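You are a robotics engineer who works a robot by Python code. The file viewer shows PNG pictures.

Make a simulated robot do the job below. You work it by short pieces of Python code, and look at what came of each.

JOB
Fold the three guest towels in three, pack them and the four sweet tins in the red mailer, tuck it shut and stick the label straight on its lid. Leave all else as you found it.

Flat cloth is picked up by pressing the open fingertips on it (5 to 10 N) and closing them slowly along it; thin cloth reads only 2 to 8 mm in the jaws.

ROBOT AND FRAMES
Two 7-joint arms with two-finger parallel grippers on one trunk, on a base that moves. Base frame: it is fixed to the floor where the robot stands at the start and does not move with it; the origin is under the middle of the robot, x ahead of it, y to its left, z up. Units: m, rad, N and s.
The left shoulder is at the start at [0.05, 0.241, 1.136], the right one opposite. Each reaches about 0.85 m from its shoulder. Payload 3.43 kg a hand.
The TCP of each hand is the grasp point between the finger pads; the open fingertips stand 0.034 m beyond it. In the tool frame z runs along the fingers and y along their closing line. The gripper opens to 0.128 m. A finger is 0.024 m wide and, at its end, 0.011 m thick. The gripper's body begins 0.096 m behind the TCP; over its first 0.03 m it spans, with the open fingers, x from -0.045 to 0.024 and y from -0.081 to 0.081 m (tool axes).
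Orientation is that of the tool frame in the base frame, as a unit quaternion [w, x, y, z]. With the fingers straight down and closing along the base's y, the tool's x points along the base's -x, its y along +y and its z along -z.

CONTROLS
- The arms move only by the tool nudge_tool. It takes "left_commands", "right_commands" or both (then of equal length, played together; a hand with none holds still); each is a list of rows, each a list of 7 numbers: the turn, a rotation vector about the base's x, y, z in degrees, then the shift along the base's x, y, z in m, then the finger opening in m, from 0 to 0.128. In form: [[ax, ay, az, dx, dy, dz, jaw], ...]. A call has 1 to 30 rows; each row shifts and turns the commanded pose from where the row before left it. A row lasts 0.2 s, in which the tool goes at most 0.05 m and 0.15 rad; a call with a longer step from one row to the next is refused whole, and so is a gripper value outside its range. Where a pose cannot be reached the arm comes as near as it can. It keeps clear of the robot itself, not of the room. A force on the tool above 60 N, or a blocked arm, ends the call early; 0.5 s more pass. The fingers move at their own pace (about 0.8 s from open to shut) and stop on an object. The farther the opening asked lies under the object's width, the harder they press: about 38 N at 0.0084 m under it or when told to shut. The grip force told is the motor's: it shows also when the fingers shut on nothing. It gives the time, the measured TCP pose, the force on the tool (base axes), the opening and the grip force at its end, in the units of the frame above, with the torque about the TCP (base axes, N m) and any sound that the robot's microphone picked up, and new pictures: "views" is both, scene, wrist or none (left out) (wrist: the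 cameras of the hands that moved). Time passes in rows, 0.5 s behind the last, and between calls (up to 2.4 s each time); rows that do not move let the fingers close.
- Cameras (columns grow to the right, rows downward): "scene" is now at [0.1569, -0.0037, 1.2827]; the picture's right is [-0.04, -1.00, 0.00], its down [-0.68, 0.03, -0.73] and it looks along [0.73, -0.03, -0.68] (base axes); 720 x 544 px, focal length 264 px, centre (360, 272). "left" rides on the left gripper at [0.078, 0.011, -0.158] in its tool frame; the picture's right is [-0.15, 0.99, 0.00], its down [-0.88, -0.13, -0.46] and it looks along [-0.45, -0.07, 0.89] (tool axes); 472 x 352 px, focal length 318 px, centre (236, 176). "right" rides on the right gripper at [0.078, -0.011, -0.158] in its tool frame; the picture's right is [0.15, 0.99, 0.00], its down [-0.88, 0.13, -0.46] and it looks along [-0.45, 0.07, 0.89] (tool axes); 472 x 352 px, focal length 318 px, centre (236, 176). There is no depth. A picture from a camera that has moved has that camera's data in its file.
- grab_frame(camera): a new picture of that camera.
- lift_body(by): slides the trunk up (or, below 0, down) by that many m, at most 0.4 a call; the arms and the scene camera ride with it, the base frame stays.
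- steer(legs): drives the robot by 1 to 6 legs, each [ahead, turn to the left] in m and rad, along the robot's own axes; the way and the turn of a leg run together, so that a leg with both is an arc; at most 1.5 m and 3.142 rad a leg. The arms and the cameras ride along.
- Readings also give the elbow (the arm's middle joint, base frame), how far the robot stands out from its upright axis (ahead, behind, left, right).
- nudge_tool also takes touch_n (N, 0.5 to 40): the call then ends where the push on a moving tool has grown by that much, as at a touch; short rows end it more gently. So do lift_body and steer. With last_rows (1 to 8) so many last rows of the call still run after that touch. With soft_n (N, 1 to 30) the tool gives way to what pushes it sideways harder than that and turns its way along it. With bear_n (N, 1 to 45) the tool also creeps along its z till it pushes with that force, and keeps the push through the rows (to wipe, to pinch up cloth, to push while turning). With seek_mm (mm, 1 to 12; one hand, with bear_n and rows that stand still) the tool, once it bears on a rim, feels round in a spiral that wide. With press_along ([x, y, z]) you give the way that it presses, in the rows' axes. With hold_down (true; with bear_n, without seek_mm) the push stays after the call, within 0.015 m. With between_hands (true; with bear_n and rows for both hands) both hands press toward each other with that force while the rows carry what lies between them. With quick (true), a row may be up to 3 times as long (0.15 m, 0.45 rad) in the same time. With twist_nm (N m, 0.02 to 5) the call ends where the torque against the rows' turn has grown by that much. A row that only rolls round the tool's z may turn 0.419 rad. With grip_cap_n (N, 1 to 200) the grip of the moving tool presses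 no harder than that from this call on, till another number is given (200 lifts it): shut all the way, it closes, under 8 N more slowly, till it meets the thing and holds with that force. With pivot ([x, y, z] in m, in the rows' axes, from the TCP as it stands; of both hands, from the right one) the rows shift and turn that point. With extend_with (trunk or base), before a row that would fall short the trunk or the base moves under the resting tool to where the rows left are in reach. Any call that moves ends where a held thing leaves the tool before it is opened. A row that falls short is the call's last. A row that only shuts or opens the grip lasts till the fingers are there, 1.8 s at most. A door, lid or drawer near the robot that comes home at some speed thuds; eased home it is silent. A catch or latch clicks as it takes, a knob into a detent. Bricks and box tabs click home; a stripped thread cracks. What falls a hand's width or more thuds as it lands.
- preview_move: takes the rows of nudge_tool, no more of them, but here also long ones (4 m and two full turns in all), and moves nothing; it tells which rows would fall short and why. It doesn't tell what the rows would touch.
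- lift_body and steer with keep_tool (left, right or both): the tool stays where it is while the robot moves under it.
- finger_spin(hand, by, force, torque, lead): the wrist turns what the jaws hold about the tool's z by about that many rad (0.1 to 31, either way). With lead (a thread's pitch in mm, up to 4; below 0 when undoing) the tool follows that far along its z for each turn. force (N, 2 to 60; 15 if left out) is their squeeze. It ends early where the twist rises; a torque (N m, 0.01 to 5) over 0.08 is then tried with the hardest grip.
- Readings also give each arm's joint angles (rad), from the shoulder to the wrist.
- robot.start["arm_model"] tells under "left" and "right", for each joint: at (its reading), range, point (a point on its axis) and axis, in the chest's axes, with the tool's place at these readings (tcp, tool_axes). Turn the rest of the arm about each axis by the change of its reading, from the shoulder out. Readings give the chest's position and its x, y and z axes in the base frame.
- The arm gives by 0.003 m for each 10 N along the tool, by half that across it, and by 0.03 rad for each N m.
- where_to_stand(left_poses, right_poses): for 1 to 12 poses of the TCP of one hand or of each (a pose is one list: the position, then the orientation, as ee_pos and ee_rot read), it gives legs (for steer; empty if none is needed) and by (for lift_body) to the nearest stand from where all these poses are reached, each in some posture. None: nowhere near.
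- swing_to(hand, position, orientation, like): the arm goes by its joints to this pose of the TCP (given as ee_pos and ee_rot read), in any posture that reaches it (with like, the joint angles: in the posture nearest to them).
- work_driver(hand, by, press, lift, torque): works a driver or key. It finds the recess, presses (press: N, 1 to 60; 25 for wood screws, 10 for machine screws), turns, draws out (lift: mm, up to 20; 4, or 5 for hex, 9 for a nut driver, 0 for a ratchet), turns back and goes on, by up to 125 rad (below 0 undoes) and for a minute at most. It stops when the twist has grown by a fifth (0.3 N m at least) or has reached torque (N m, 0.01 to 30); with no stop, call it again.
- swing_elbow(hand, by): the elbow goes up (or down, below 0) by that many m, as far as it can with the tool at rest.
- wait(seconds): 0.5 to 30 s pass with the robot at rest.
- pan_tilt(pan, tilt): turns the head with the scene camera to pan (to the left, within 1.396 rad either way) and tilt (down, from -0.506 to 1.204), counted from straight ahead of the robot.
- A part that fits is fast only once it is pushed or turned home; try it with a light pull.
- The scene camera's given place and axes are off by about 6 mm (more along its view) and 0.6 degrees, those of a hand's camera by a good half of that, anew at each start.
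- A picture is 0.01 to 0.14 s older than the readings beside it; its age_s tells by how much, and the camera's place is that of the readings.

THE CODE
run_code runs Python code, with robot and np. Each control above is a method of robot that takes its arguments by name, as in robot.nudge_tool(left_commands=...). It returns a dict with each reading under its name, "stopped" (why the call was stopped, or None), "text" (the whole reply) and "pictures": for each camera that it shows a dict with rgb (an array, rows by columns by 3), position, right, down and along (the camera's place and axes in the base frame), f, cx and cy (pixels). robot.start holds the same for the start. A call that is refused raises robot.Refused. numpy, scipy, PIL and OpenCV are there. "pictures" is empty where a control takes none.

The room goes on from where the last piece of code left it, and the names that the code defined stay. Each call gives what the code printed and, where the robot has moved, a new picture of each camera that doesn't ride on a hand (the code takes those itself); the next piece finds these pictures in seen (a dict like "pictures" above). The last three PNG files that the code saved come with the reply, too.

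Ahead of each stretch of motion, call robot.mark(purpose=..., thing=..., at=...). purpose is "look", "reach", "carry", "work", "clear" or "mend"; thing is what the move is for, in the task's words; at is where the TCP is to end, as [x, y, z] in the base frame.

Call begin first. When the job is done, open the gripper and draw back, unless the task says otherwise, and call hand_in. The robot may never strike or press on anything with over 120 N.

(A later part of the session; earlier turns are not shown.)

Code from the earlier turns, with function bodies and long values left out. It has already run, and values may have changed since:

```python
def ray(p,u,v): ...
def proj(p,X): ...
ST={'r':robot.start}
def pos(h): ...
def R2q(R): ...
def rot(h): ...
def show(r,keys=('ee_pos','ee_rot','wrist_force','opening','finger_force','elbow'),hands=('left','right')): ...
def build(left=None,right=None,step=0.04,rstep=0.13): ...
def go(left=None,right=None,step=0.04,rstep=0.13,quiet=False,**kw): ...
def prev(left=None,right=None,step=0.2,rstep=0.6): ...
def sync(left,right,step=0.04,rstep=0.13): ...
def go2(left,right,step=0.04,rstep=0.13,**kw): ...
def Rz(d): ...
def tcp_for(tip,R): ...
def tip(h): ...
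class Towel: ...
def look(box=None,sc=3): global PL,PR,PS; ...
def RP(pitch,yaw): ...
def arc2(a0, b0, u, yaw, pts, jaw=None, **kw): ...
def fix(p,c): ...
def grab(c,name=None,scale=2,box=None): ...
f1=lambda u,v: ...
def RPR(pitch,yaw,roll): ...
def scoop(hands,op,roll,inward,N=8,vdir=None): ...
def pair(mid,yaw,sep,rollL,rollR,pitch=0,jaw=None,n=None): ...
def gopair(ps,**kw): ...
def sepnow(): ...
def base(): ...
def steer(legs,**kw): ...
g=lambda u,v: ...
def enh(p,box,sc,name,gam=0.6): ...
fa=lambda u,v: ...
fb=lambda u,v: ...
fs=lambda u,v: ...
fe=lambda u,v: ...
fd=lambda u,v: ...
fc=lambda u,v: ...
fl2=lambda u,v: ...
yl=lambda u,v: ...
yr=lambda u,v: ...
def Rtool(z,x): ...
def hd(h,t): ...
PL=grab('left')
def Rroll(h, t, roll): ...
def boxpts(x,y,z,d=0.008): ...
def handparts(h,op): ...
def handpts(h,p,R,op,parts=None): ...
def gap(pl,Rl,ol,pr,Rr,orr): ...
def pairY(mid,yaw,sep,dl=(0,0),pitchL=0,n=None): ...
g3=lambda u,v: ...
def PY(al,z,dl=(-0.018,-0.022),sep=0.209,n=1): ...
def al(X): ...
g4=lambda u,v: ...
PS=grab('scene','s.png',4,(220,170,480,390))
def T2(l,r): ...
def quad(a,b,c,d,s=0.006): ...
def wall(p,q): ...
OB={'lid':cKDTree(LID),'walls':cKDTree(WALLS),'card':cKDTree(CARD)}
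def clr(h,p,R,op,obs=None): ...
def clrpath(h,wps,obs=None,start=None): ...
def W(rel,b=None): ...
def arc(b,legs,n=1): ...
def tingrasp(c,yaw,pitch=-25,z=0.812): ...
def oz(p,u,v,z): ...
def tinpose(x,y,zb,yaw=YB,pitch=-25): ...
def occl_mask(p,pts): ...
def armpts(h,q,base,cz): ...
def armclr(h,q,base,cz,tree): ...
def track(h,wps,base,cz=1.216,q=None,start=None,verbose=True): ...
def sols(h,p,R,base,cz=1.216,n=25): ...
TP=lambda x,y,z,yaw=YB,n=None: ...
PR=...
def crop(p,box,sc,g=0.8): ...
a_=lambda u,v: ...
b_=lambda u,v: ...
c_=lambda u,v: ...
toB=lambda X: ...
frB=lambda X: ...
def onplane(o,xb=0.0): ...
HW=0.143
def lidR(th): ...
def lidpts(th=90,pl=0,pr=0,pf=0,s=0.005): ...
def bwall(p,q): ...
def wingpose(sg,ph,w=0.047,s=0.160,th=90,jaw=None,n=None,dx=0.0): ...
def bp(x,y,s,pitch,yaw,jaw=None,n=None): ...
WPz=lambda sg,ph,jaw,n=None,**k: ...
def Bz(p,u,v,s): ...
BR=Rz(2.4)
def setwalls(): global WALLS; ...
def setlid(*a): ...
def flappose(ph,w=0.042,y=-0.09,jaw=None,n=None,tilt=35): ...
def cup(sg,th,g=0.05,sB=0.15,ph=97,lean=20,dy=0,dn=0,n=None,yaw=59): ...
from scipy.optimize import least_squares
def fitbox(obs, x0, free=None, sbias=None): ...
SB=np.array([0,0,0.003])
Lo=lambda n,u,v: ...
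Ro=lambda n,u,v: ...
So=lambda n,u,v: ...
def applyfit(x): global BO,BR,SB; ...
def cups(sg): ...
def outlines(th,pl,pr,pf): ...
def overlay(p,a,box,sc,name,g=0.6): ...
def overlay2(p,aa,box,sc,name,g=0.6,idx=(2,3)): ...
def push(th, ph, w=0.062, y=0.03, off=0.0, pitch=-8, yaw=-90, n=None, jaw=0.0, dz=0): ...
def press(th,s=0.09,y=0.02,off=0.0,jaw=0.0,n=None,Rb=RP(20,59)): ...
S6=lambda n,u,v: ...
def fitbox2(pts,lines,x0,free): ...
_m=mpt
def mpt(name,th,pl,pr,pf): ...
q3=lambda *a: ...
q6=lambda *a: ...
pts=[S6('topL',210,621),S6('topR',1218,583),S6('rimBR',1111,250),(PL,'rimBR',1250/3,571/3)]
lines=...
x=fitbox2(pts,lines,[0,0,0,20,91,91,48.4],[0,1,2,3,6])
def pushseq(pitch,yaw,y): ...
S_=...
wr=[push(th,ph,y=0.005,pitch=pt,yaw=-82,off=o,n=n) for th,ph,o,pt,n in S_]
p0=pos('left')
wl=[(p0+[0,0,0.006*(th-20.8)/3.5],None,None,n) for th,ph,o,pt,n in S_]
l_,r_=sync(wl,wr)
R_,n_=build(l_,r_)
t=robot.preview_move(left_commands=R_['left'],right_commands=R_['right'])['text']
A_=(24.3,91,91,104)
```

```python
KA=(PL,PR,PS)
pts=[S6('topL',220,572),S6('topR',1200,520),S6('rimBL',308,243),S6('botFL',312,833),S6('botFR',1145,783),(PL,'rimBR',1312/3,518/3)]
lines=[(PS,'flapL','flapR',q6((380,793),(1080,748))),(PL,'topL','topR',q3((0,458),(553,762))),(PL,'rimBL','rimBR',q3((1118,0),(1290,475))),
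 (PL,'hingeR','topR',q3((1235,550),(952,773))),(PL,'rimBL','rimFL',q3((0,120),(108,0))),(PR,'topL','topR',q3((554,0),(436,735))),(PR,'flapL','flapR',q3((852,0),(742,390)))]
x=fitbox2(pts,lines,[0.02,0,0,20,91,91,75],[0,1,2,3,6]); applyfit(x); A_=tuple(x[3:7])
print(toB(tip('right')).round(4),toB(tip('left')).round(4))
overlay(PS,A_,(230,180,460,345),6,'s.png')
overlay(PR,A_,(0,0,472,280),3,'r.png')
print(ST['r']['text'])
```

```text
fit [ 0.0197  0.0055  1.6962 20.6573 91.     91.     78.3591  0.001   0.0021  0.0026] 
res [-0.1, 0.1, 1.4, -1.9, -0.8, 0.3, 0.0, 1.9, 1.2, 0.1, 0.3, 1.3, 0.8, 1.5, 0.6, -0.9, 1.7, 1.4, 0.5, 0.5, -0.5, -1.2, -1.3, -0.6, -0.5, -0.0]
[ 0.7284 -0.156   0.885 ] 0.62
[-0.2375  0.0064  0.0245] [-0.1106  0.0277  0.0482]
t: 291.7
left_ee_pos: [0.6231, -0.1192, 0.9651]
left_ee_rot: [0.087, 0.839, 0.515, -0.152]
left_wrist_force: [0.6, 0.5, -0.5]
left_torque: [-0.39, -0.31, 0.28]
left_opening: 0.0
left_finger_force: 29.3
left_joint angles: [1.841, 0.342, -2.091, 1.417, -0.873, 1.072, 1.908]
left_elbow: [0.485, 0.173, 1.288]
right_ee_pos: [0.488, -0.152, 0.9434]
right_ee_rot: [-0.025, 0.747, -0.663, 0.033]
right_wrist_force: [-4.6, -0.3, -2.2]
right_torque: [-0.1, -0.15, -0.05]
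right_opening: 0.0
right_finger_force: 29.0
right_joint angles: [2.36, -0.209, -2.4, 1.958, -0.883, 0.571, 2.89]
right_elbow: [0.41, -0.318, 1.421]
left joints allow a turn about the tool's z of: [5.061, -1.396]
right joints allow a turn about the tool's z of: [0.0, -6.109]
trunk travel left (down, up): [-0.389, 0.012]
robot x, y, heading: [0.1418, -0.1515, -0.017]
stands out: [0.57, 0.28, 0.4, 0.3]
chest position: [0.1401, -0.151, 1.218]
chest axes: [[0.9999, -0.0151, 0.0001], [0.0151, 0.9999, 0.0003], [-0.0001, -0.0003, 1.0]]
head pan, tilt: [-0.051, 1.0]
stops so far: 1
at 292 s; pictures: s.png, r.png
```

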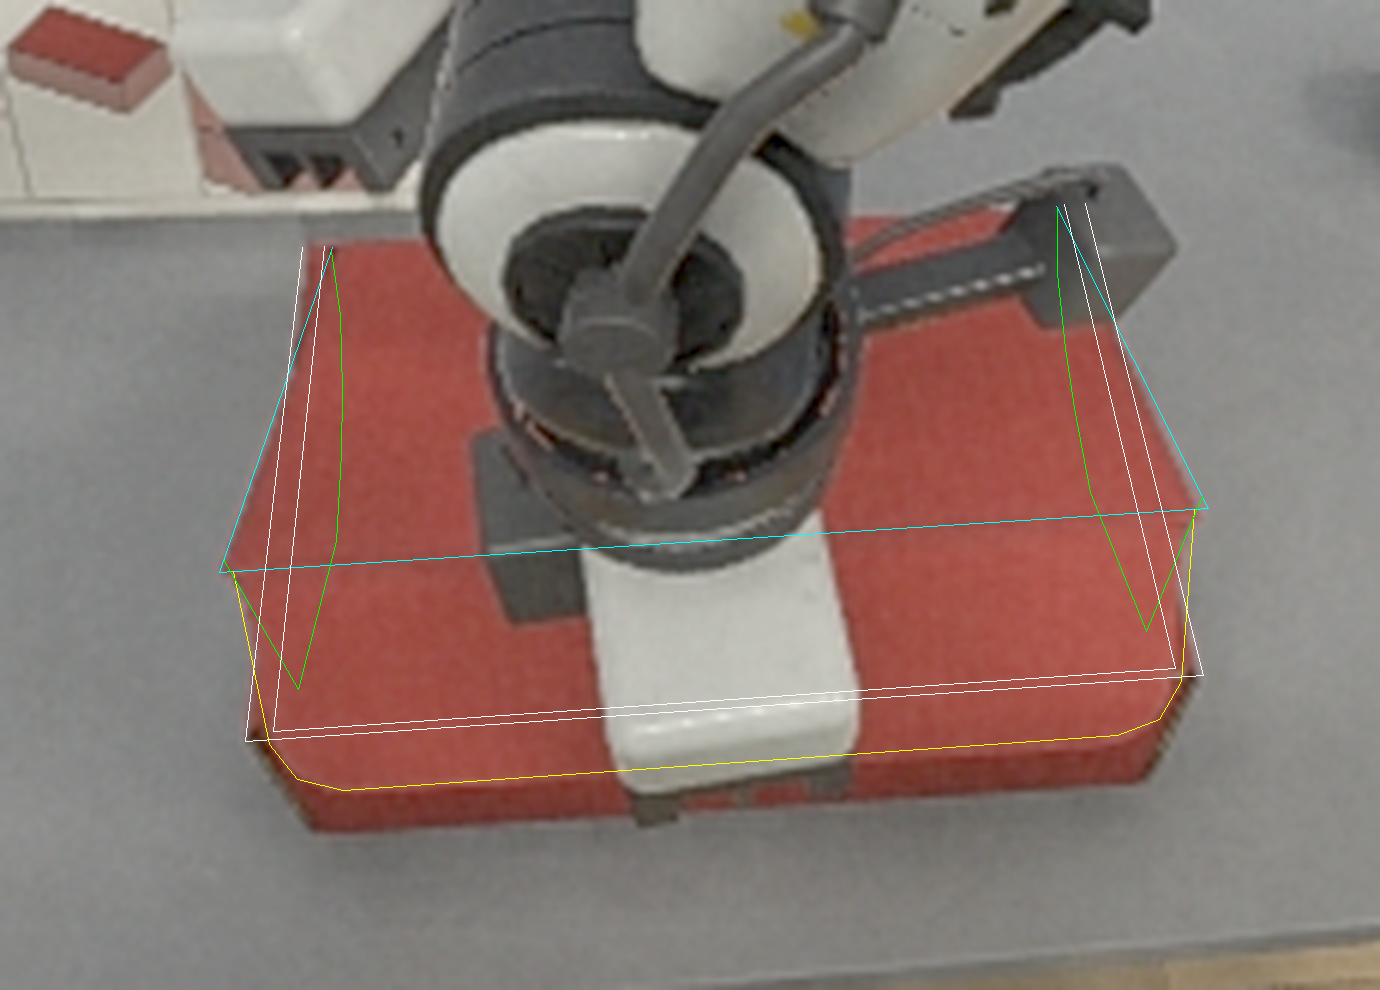

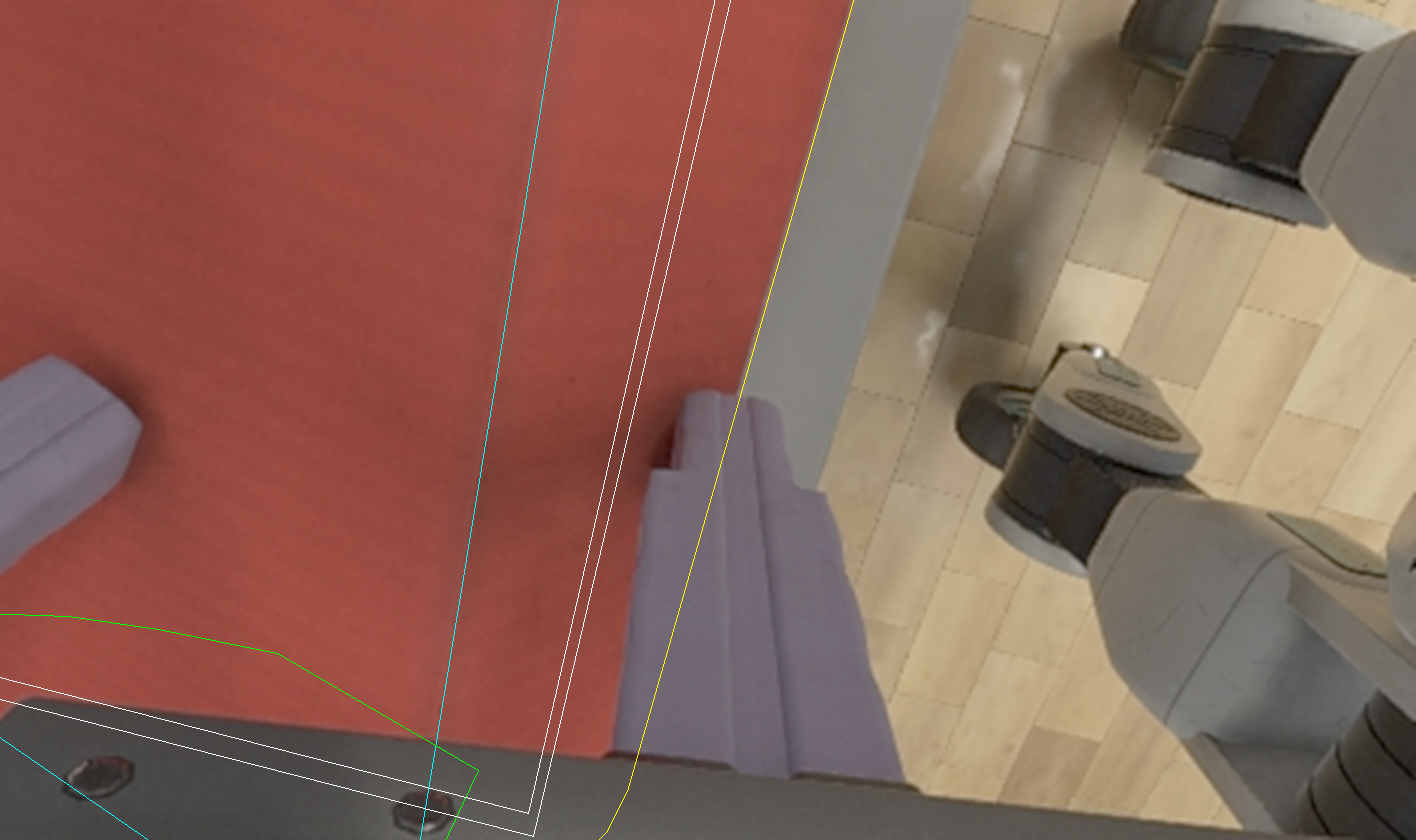

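```python
Rs=BR*RP(25,90)
wl=[(pos('left')+BR.apply([0.012,0,0.006]),None,None,1),(tcp_for(frB([-0.02,0.028,0.035]),BR*RP(23,80)),BR*RP(23,80),None),(tcp_for(frB([0.02,0.025,0.016]),Rs),Rs,None,1),(tcp_for(frB([0.020,0.016,-0.012]),Rs),Rs,None,1),(tcp_for(frB([0.0140,0.012,-0.02]),Rs),Rs,None,1)]
T=setlid(*A_); print(clrpath('left',[(w[0],w[1] or rot('left'),0) for w in wl[1:]],{**T,'walls':OB['walls'],'card':OB['card']},start=(wl[0][0],rot('left'),0)))
def okprev(left=None,right=None):
    if left and right: left,right=sync(left,right)
    R_,n_=build(left,right); t=robot.preview_move(**{h+'_commands':v[:30] for h,v in R_.items()})['text']; print(t); return t.startswith('every row')
assert okprev(left=wl)
robot.mark(purpose='reach',thing="back wall of the red mailer (to steady it)",at=[float(v) for v in wl[-1][0].round(3)])
r=go(left=wl); show(r,hands=('right',),keys=('ee_pos','wrist_force',))
look()
overlay(PS,A_,(230,180,460,345),6,'s.png')
overlay(PL,A_,(0,0,472,280),3,'l.png')
overlay(PR,A_,(0,0,472,280),3,'r.png')
```

```text
{'lid': (0.003, 'f-'), 'flap': (0.1, 'f-'), 'wl': (0.083, 'body'), 'wr': (0.145, 'f-'), 'walls': (0.003, 'f-'), 'card': (0.101, 'f+')}
every row is in reach
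t 293.9 stopped: None
  left {'ee_pos': [0.7445, -0.129, 0.8983], 'ee_rot': [0.158, 0.685, 0.696, -0.15], 'wrist_force': [4.7, 2.5, 5.6], 'opening': 0.0, 'finger_force': 28.8, 'elbow': [0.503, 0.123, 1.213]}
  | left joints allow a turn about the tool's z of: [5.061, -1.222]
  | stops so far: 1
t 293.9 stopped: None
  right {'ee_pos': [0.4879, -0.1517, 0.9439], 'wrist_force': [-4.9, -0.1, 0.0]}
  | left joints allow a turn about the tool's z of: [5.061, -1.222]
  | stops so far: 1
at 294 s; pictures: scene, s.png, l.png, r.png
```

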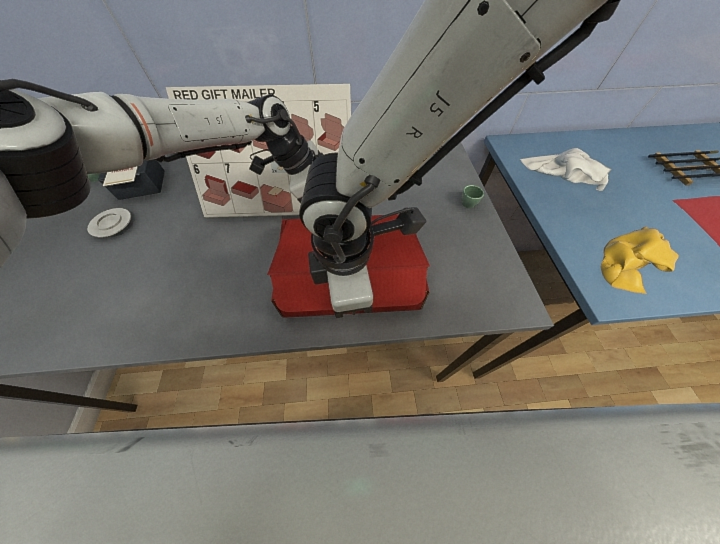

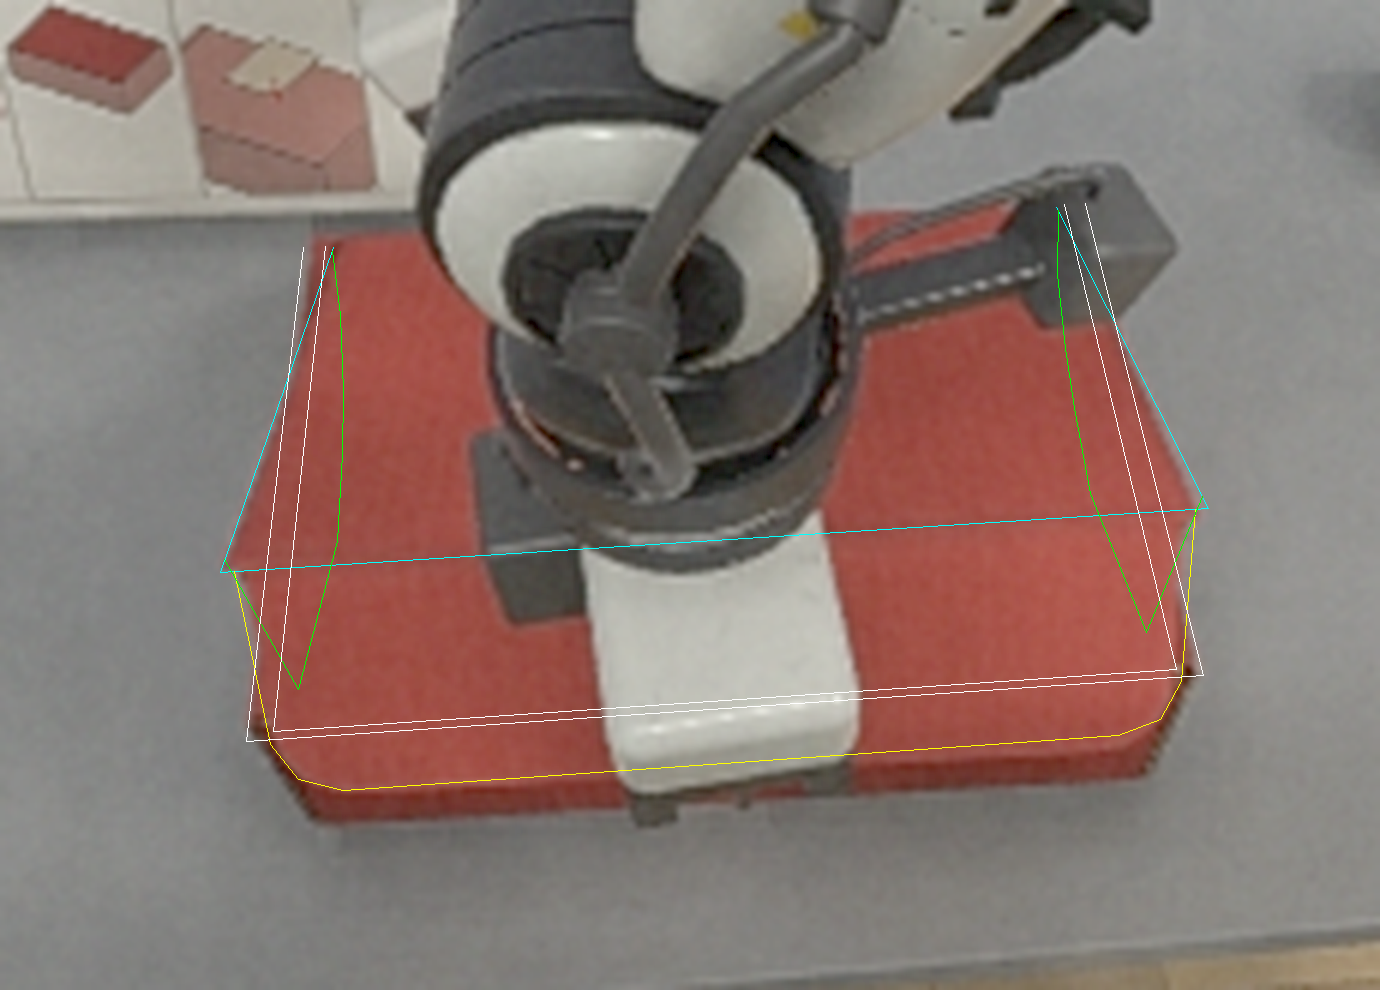

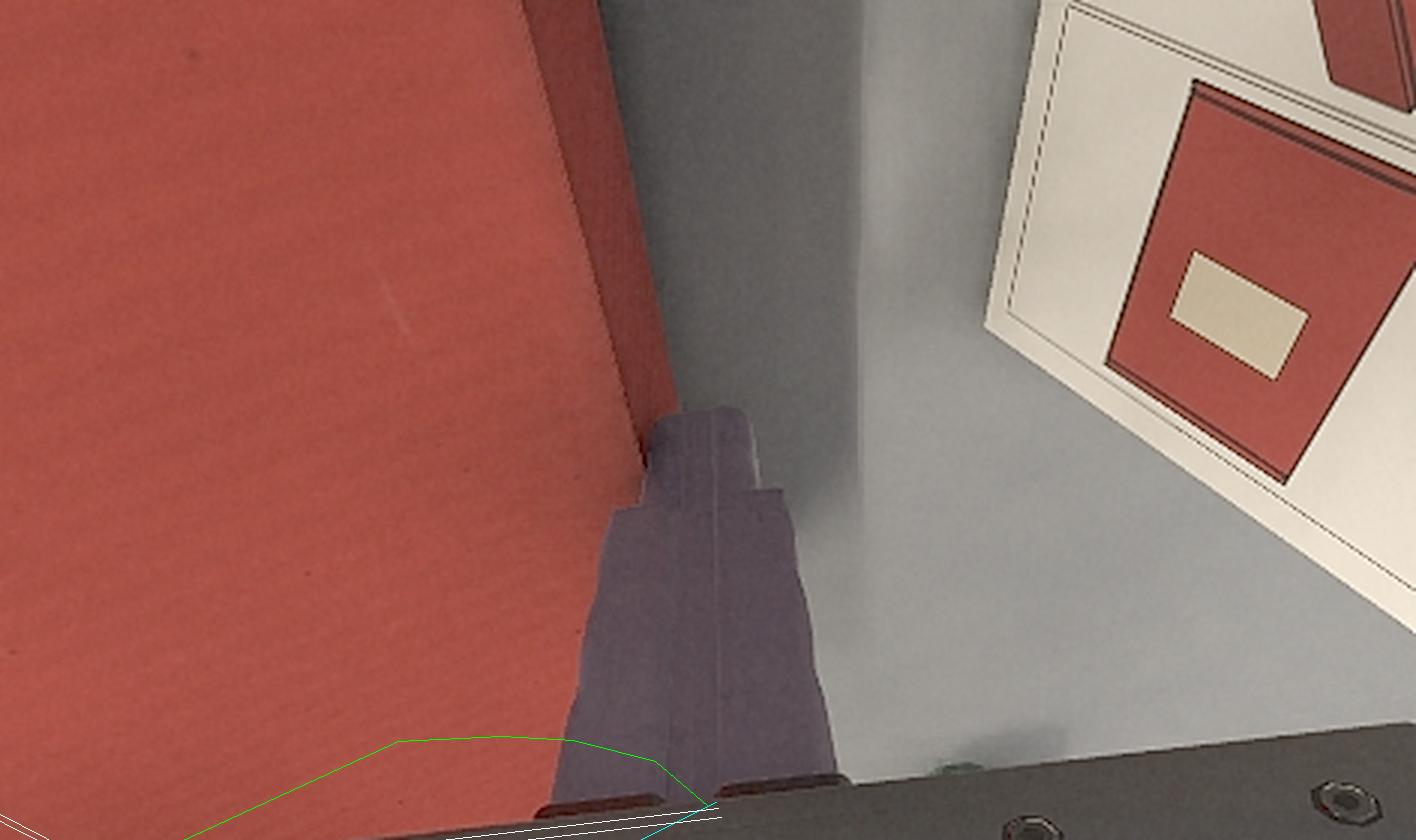

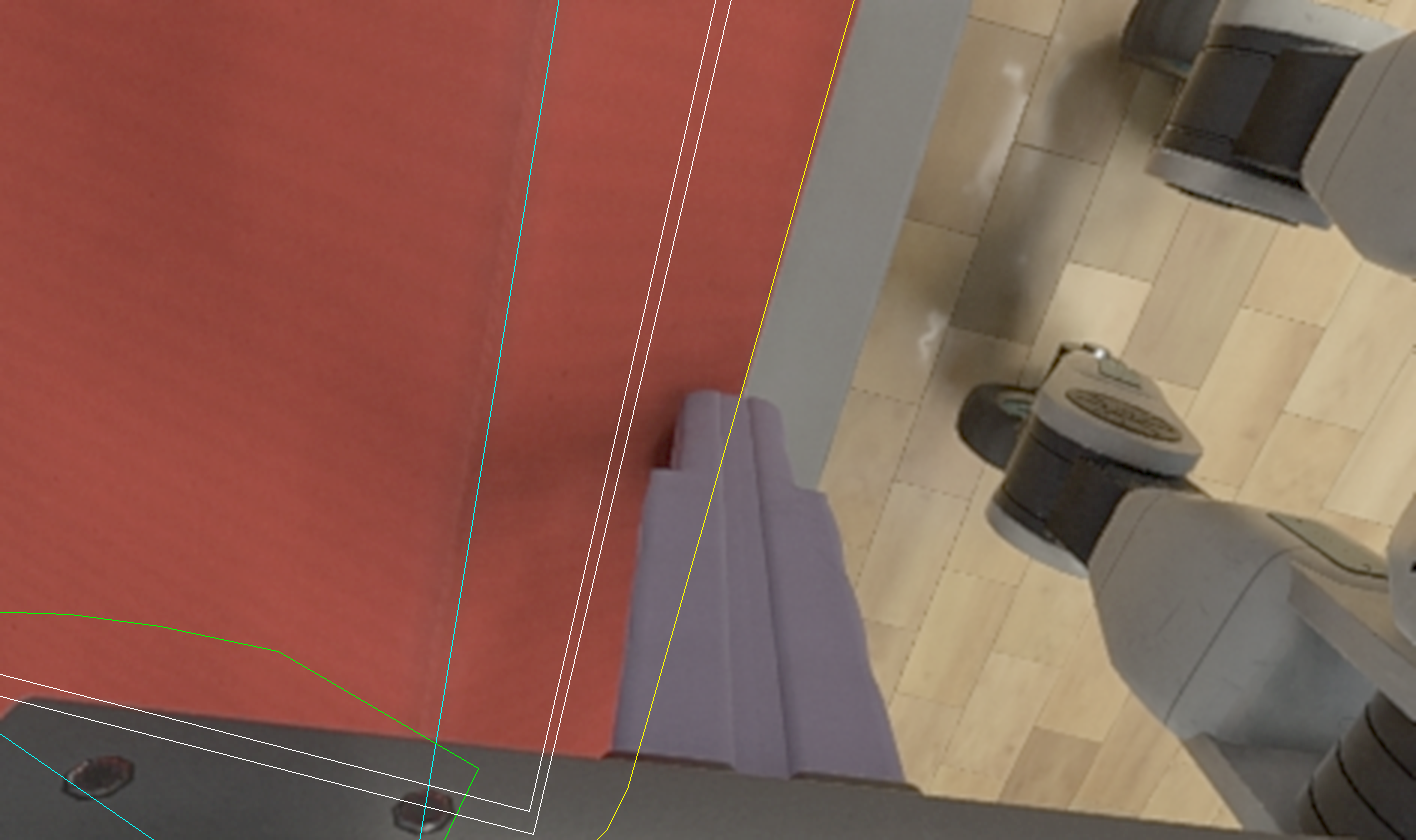

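```python
KB=(PL,PR,PS)
BO=frB([0.003,0,0]); setwalls()
p0=pos('right'); R0=rot('right')
wr=[(p0+BR.apply([dx,0,dz]),None,None,1) for dx,dz in ((0.005,0.0015),(0.013,0.004),(0.021,0.0062),(0.027,0.0068))]
assert okprev(right=wr)
robot.mark(purpose='work',thing="tuck flap of the red mailer",at=[float(v) for v in wr[-1][0].round(3)])
r=go(right=wr,touch_n=12); show(r,hands=('left',),keys=('ee_pos','wrist_force',))
look(); A_=(25,91,91,105)
overlay(PS,A_,(230,180,460,345),6,'s.png')
overlay(PL,A_,(0,0,472,280),3,'l.png')
overlay(PR,A_,(0,0,472,280),3,'r.png')
```

```text
every row is in reach
t 295.3 stopped: None
  right {'ee_pos': [0.5134, -0.1517, 0.9502], 'ee_rot': [-0.024, 0.747, -0.663, 0.033], 'wrist_force': [-5.1, -0.7, 0.6], 'opening': 0.0, 'finger_force': 28.7, 'elbow': [0.42, -0.331, 1.414]}
  | right joints allow a turn about the tool's z of: [0.175, -6.109]
  | stops so far: 1
t 295.3 stopped: None
  left {'ee_pos': [0.7445, -0.129, 0.8982], 'wrist_force': [5.0, 2.1, 4.6]}
  | right joints allow a turn about the tool's z of: [0.175, -6.109]
  | stops so far: 1
at 295 s; pictures: scene, s.png, l.png, r.png
```

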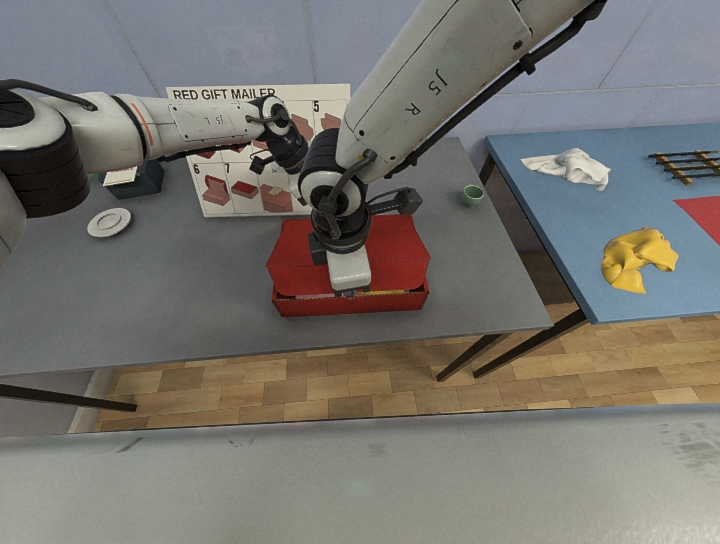

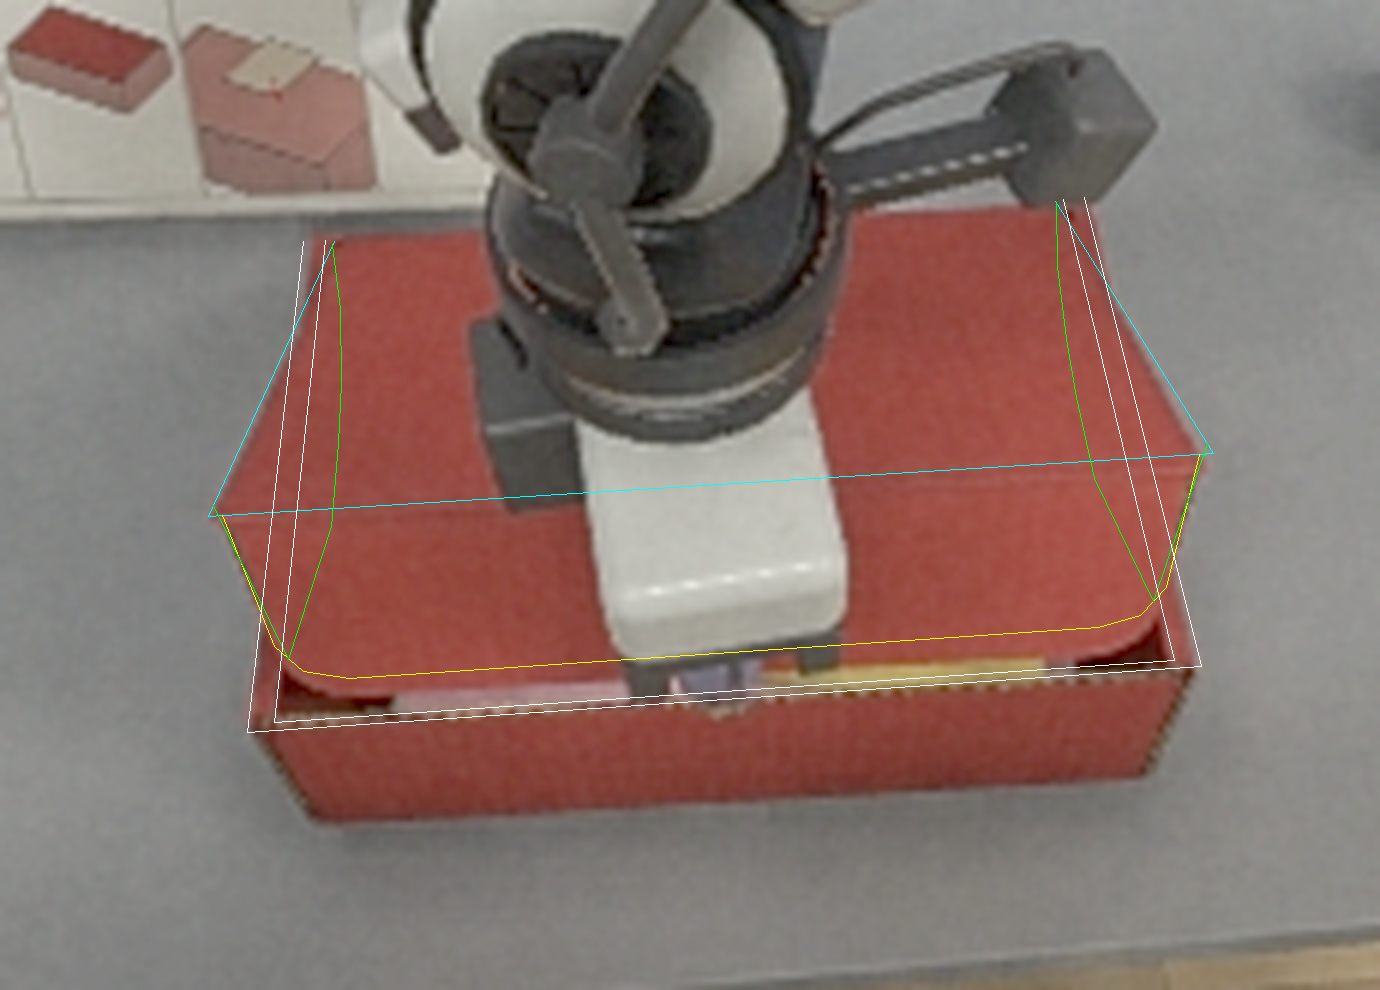

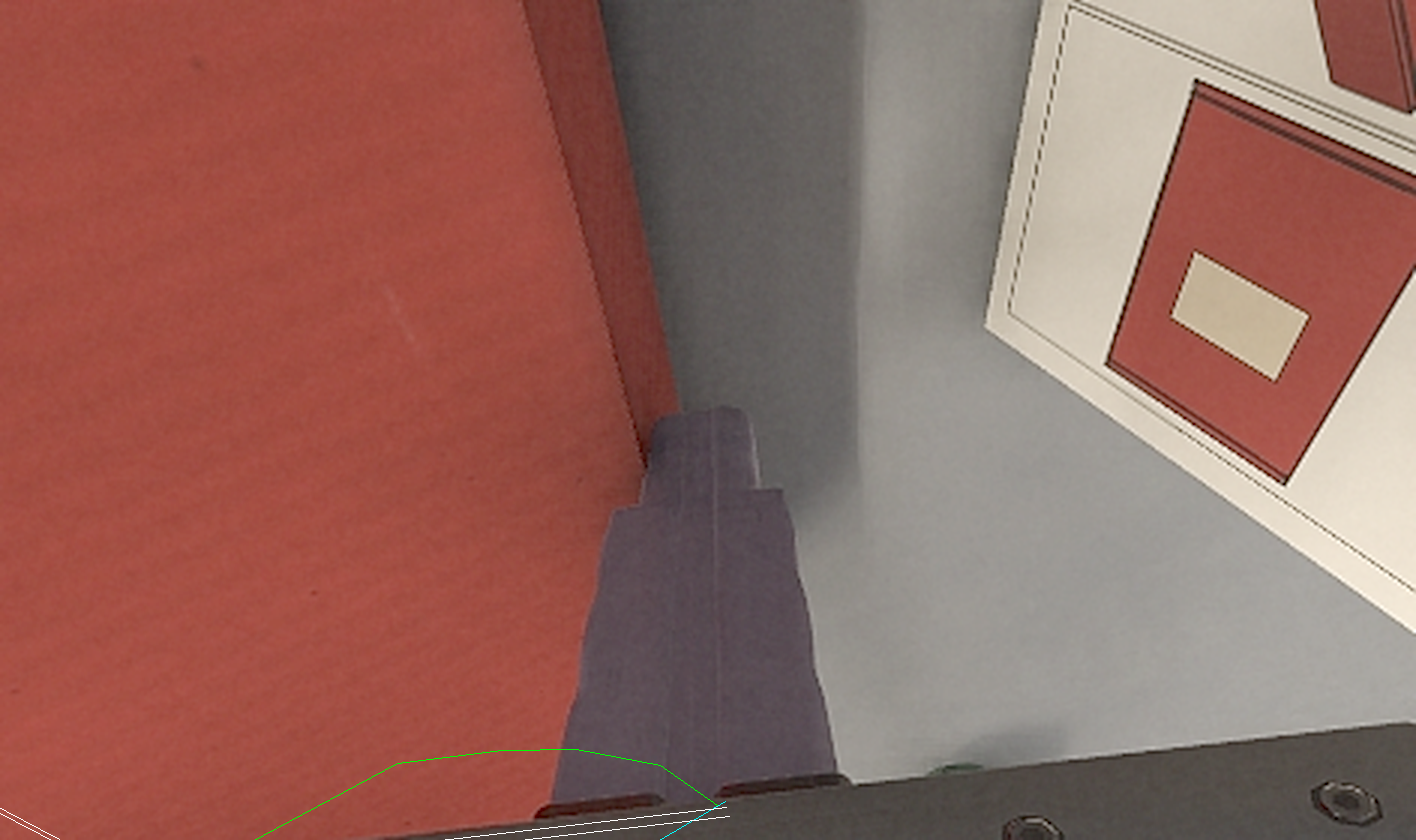

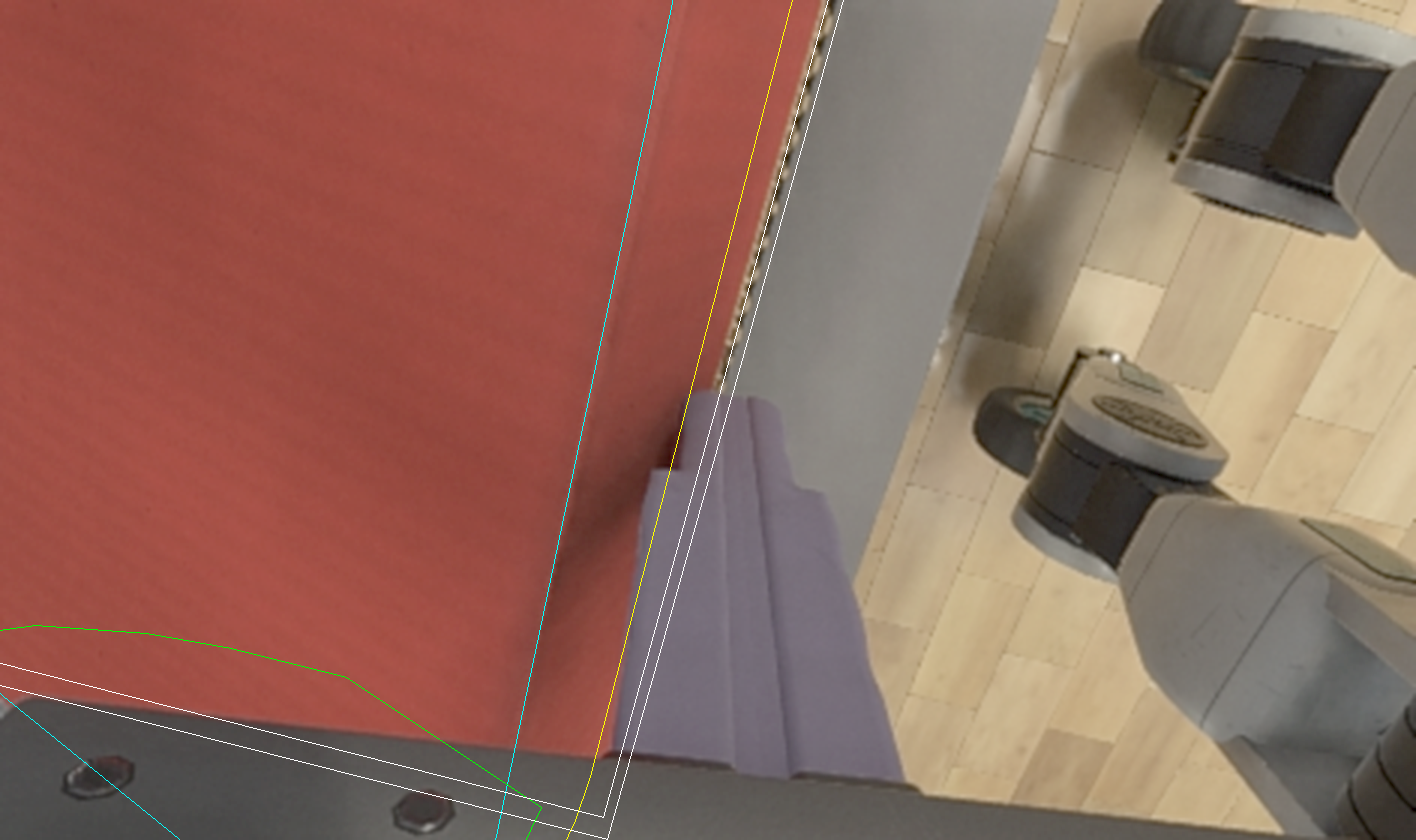

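```python
KC=(PL,PR,PS)
p0=pos('right'); print(toB(tip('right')).round(4))
wr=[(p0+BR.apply([dx,0,dz]),None,None,1) for dx,dz in ((0.004,-0.001),(0.0045,-0.008),(0.004,-0.016),(0.003,-0.024))]
assert okprev(right=wr)
r=go(right=wr,touch_n=14); show(r,hands=('left',),keys=('ee_pos','wrist_force',))
look(); A_=(17.6,91,91,101); print(toB(tip('right')).round(4))
crop(PS,(230,180,460,345),6,0.6).save('s.png'); crop(PR,(150,0,330,200),5,0.6).save('r.png')
```

```text
[-0.2152  0.0063  0.0313]
every row is in reach
t 296.8 stopped: None
  right {'ee_pos': [0.5157, -0.1517, 0.9274], 'ee_rot': [-0.026, 0.747, -0.664, 0.034], 'wrist_force': [-7.7, -3.1, 2.9], 'opening': 0.0, 'finger_force': 28.8, 'elbow': [0.426, -0.318, 1.401]}
  | right joints allow a turn about the tool's z of: [0.175, -6.109]
  | stops so far: 1
t 296.8 stopped: None
  left {'ee_pos': [0.7444, -0.129, 0.8982], 'wrist_force': [5.5, 1.9, 4.5]}
  | right joints allow a turn about the tool's z of: [0.175, -6.109]
  | stops so far: 1
[-0.2127  0.0064  0.0085]
at 297 s; pictures: scene, l.png, s.png, r.png
```

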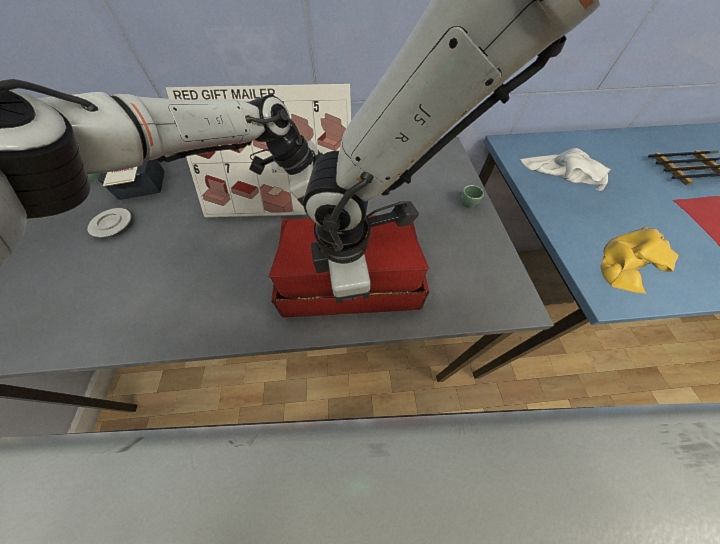

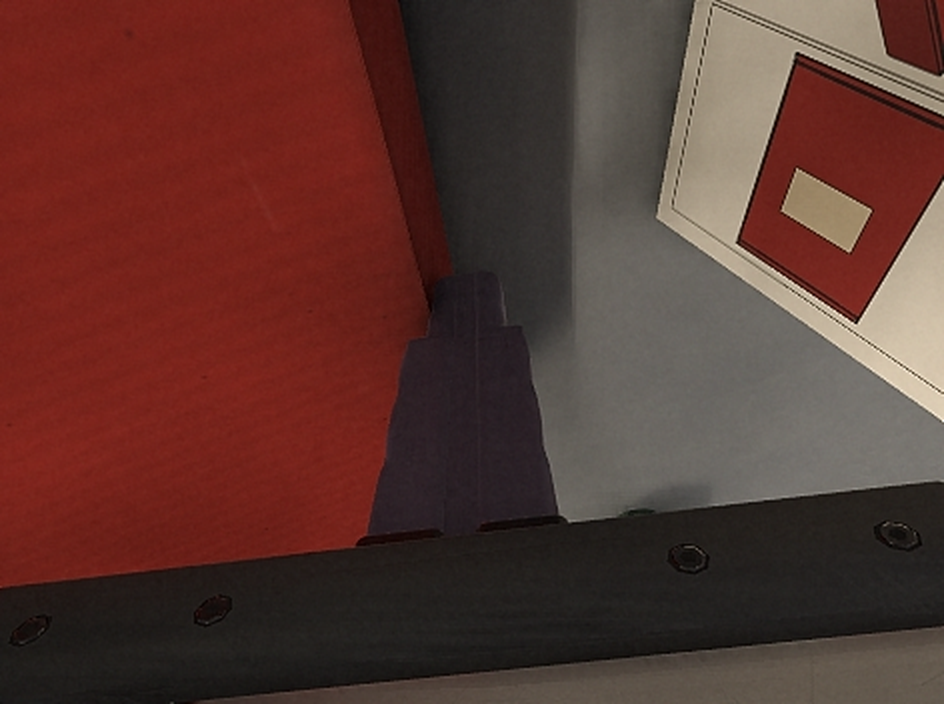

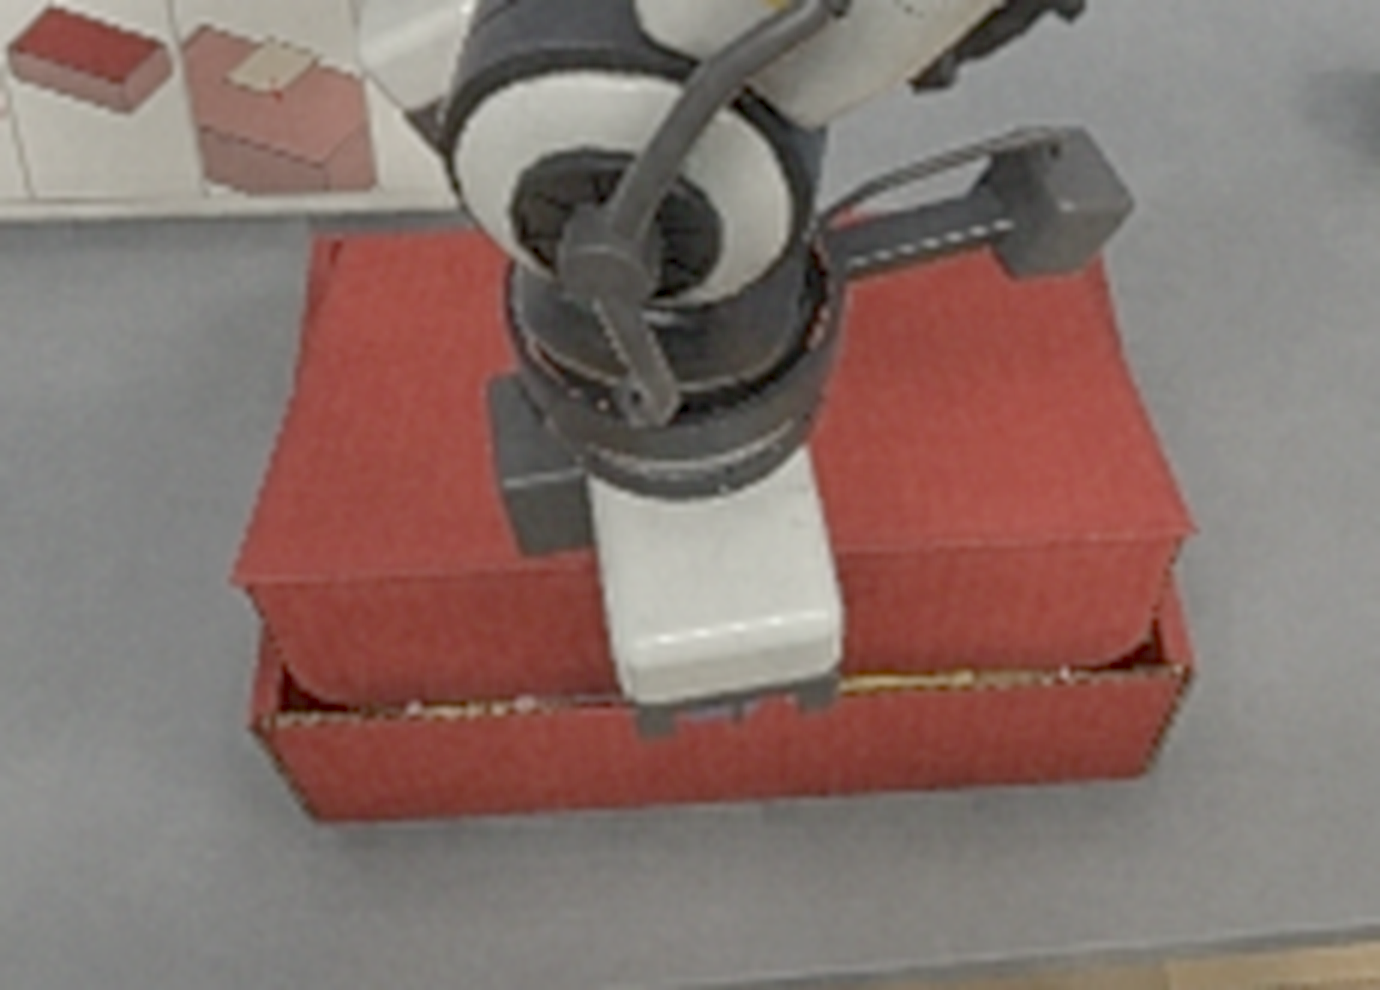

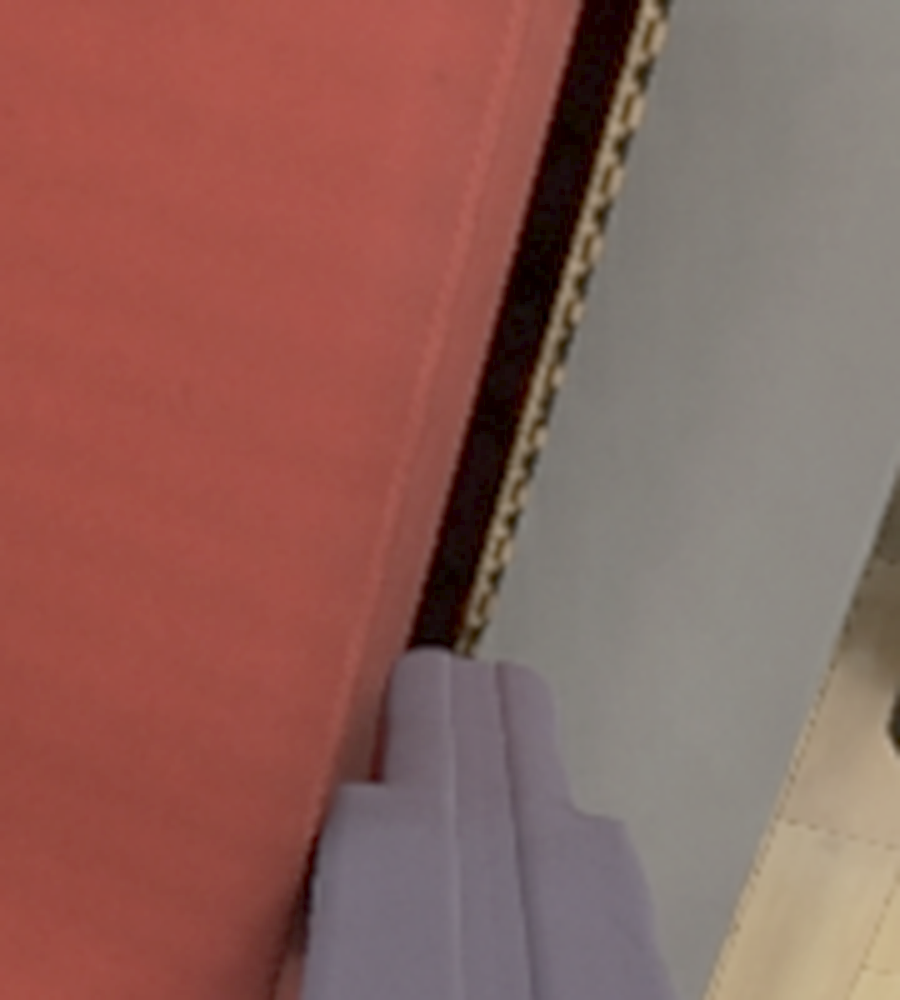

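```python
KD=(PL,PR,PS)
x=fitbox2([S6('topL',231,582),S6('topR',1197,532),S6('rimFL',250,728),S6('rimFR',1194,667),S6('rimBL',314,237)],[],[0,0,0,18,91,91,103],[0,1,2,3]); TH=x[3]
p0=pos('right'); Rp=BR*RP(0,-70)
wr=[(p0+BR.apply([-0.002,0,-0.0045]),None,None,1),(p0+BR.apply([-0.015,0,-0.0045]),None,None,1),(p0+BR.apply([-0.019,0,0.025]),None,None,1),
    (tcp_for(frB([-0.222,0.003,0.078]),BR*RP(0,-76)),BR*RP(0,-76),None),(tcp_for(frB([-0.183,0.0,0.076]),Rp),Rp,None)]
assert okprev(right=wr)
robot.mark(purpose='work',thing="lid of the red mailer",at=[float(v) for v in tcp_for(frB([-0.188,0,0.0]),Rp).round(3)])
r=go(right=wr); show(r,hands=('left',),keys=('ee_pos','wrist_force',))
look(); crop(PS,(230,180,460,345),6,0.6).save('s.png')
```

```text
fit [  0.0011  -0.0018  -0.673   17.6971  91.      91.     103.       0.001    0.0021   0.0026] 
res [-0.2, 0.4, 0.4, -0.2, -0.7, -0.6, 1.0, 0.3, -0.7, -0.6]
every row is in reach
t 298.5 stopped: None
  right {'ee_pos': [0.5526, -0.1578, 0.9943], 'ee_rot': [-0.003, 0.825, -0.566, -0.002], 'wrist_force': [0.3, -0.6, 0.0], 'opening': 0.0, 'finger_force': 28.9, 'elbow': [0.44, -0.382, 1.398]}
  | right joints allow a turn about the tool's z of: [0.873, -5.585]
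  | stops so far: 1
t 298.5 stopped: None
  left {'ee_pos': [0.7406, -0.1297, 0.8954], 'wrist_force': [-0.8, -0.3, -0.5]}
  | right joints allow a turn about the tool's z of: [0.873, -5.585]
  | stops so far: 1
at 298 s; pictures: scene, l.png, r.png, s.png
```

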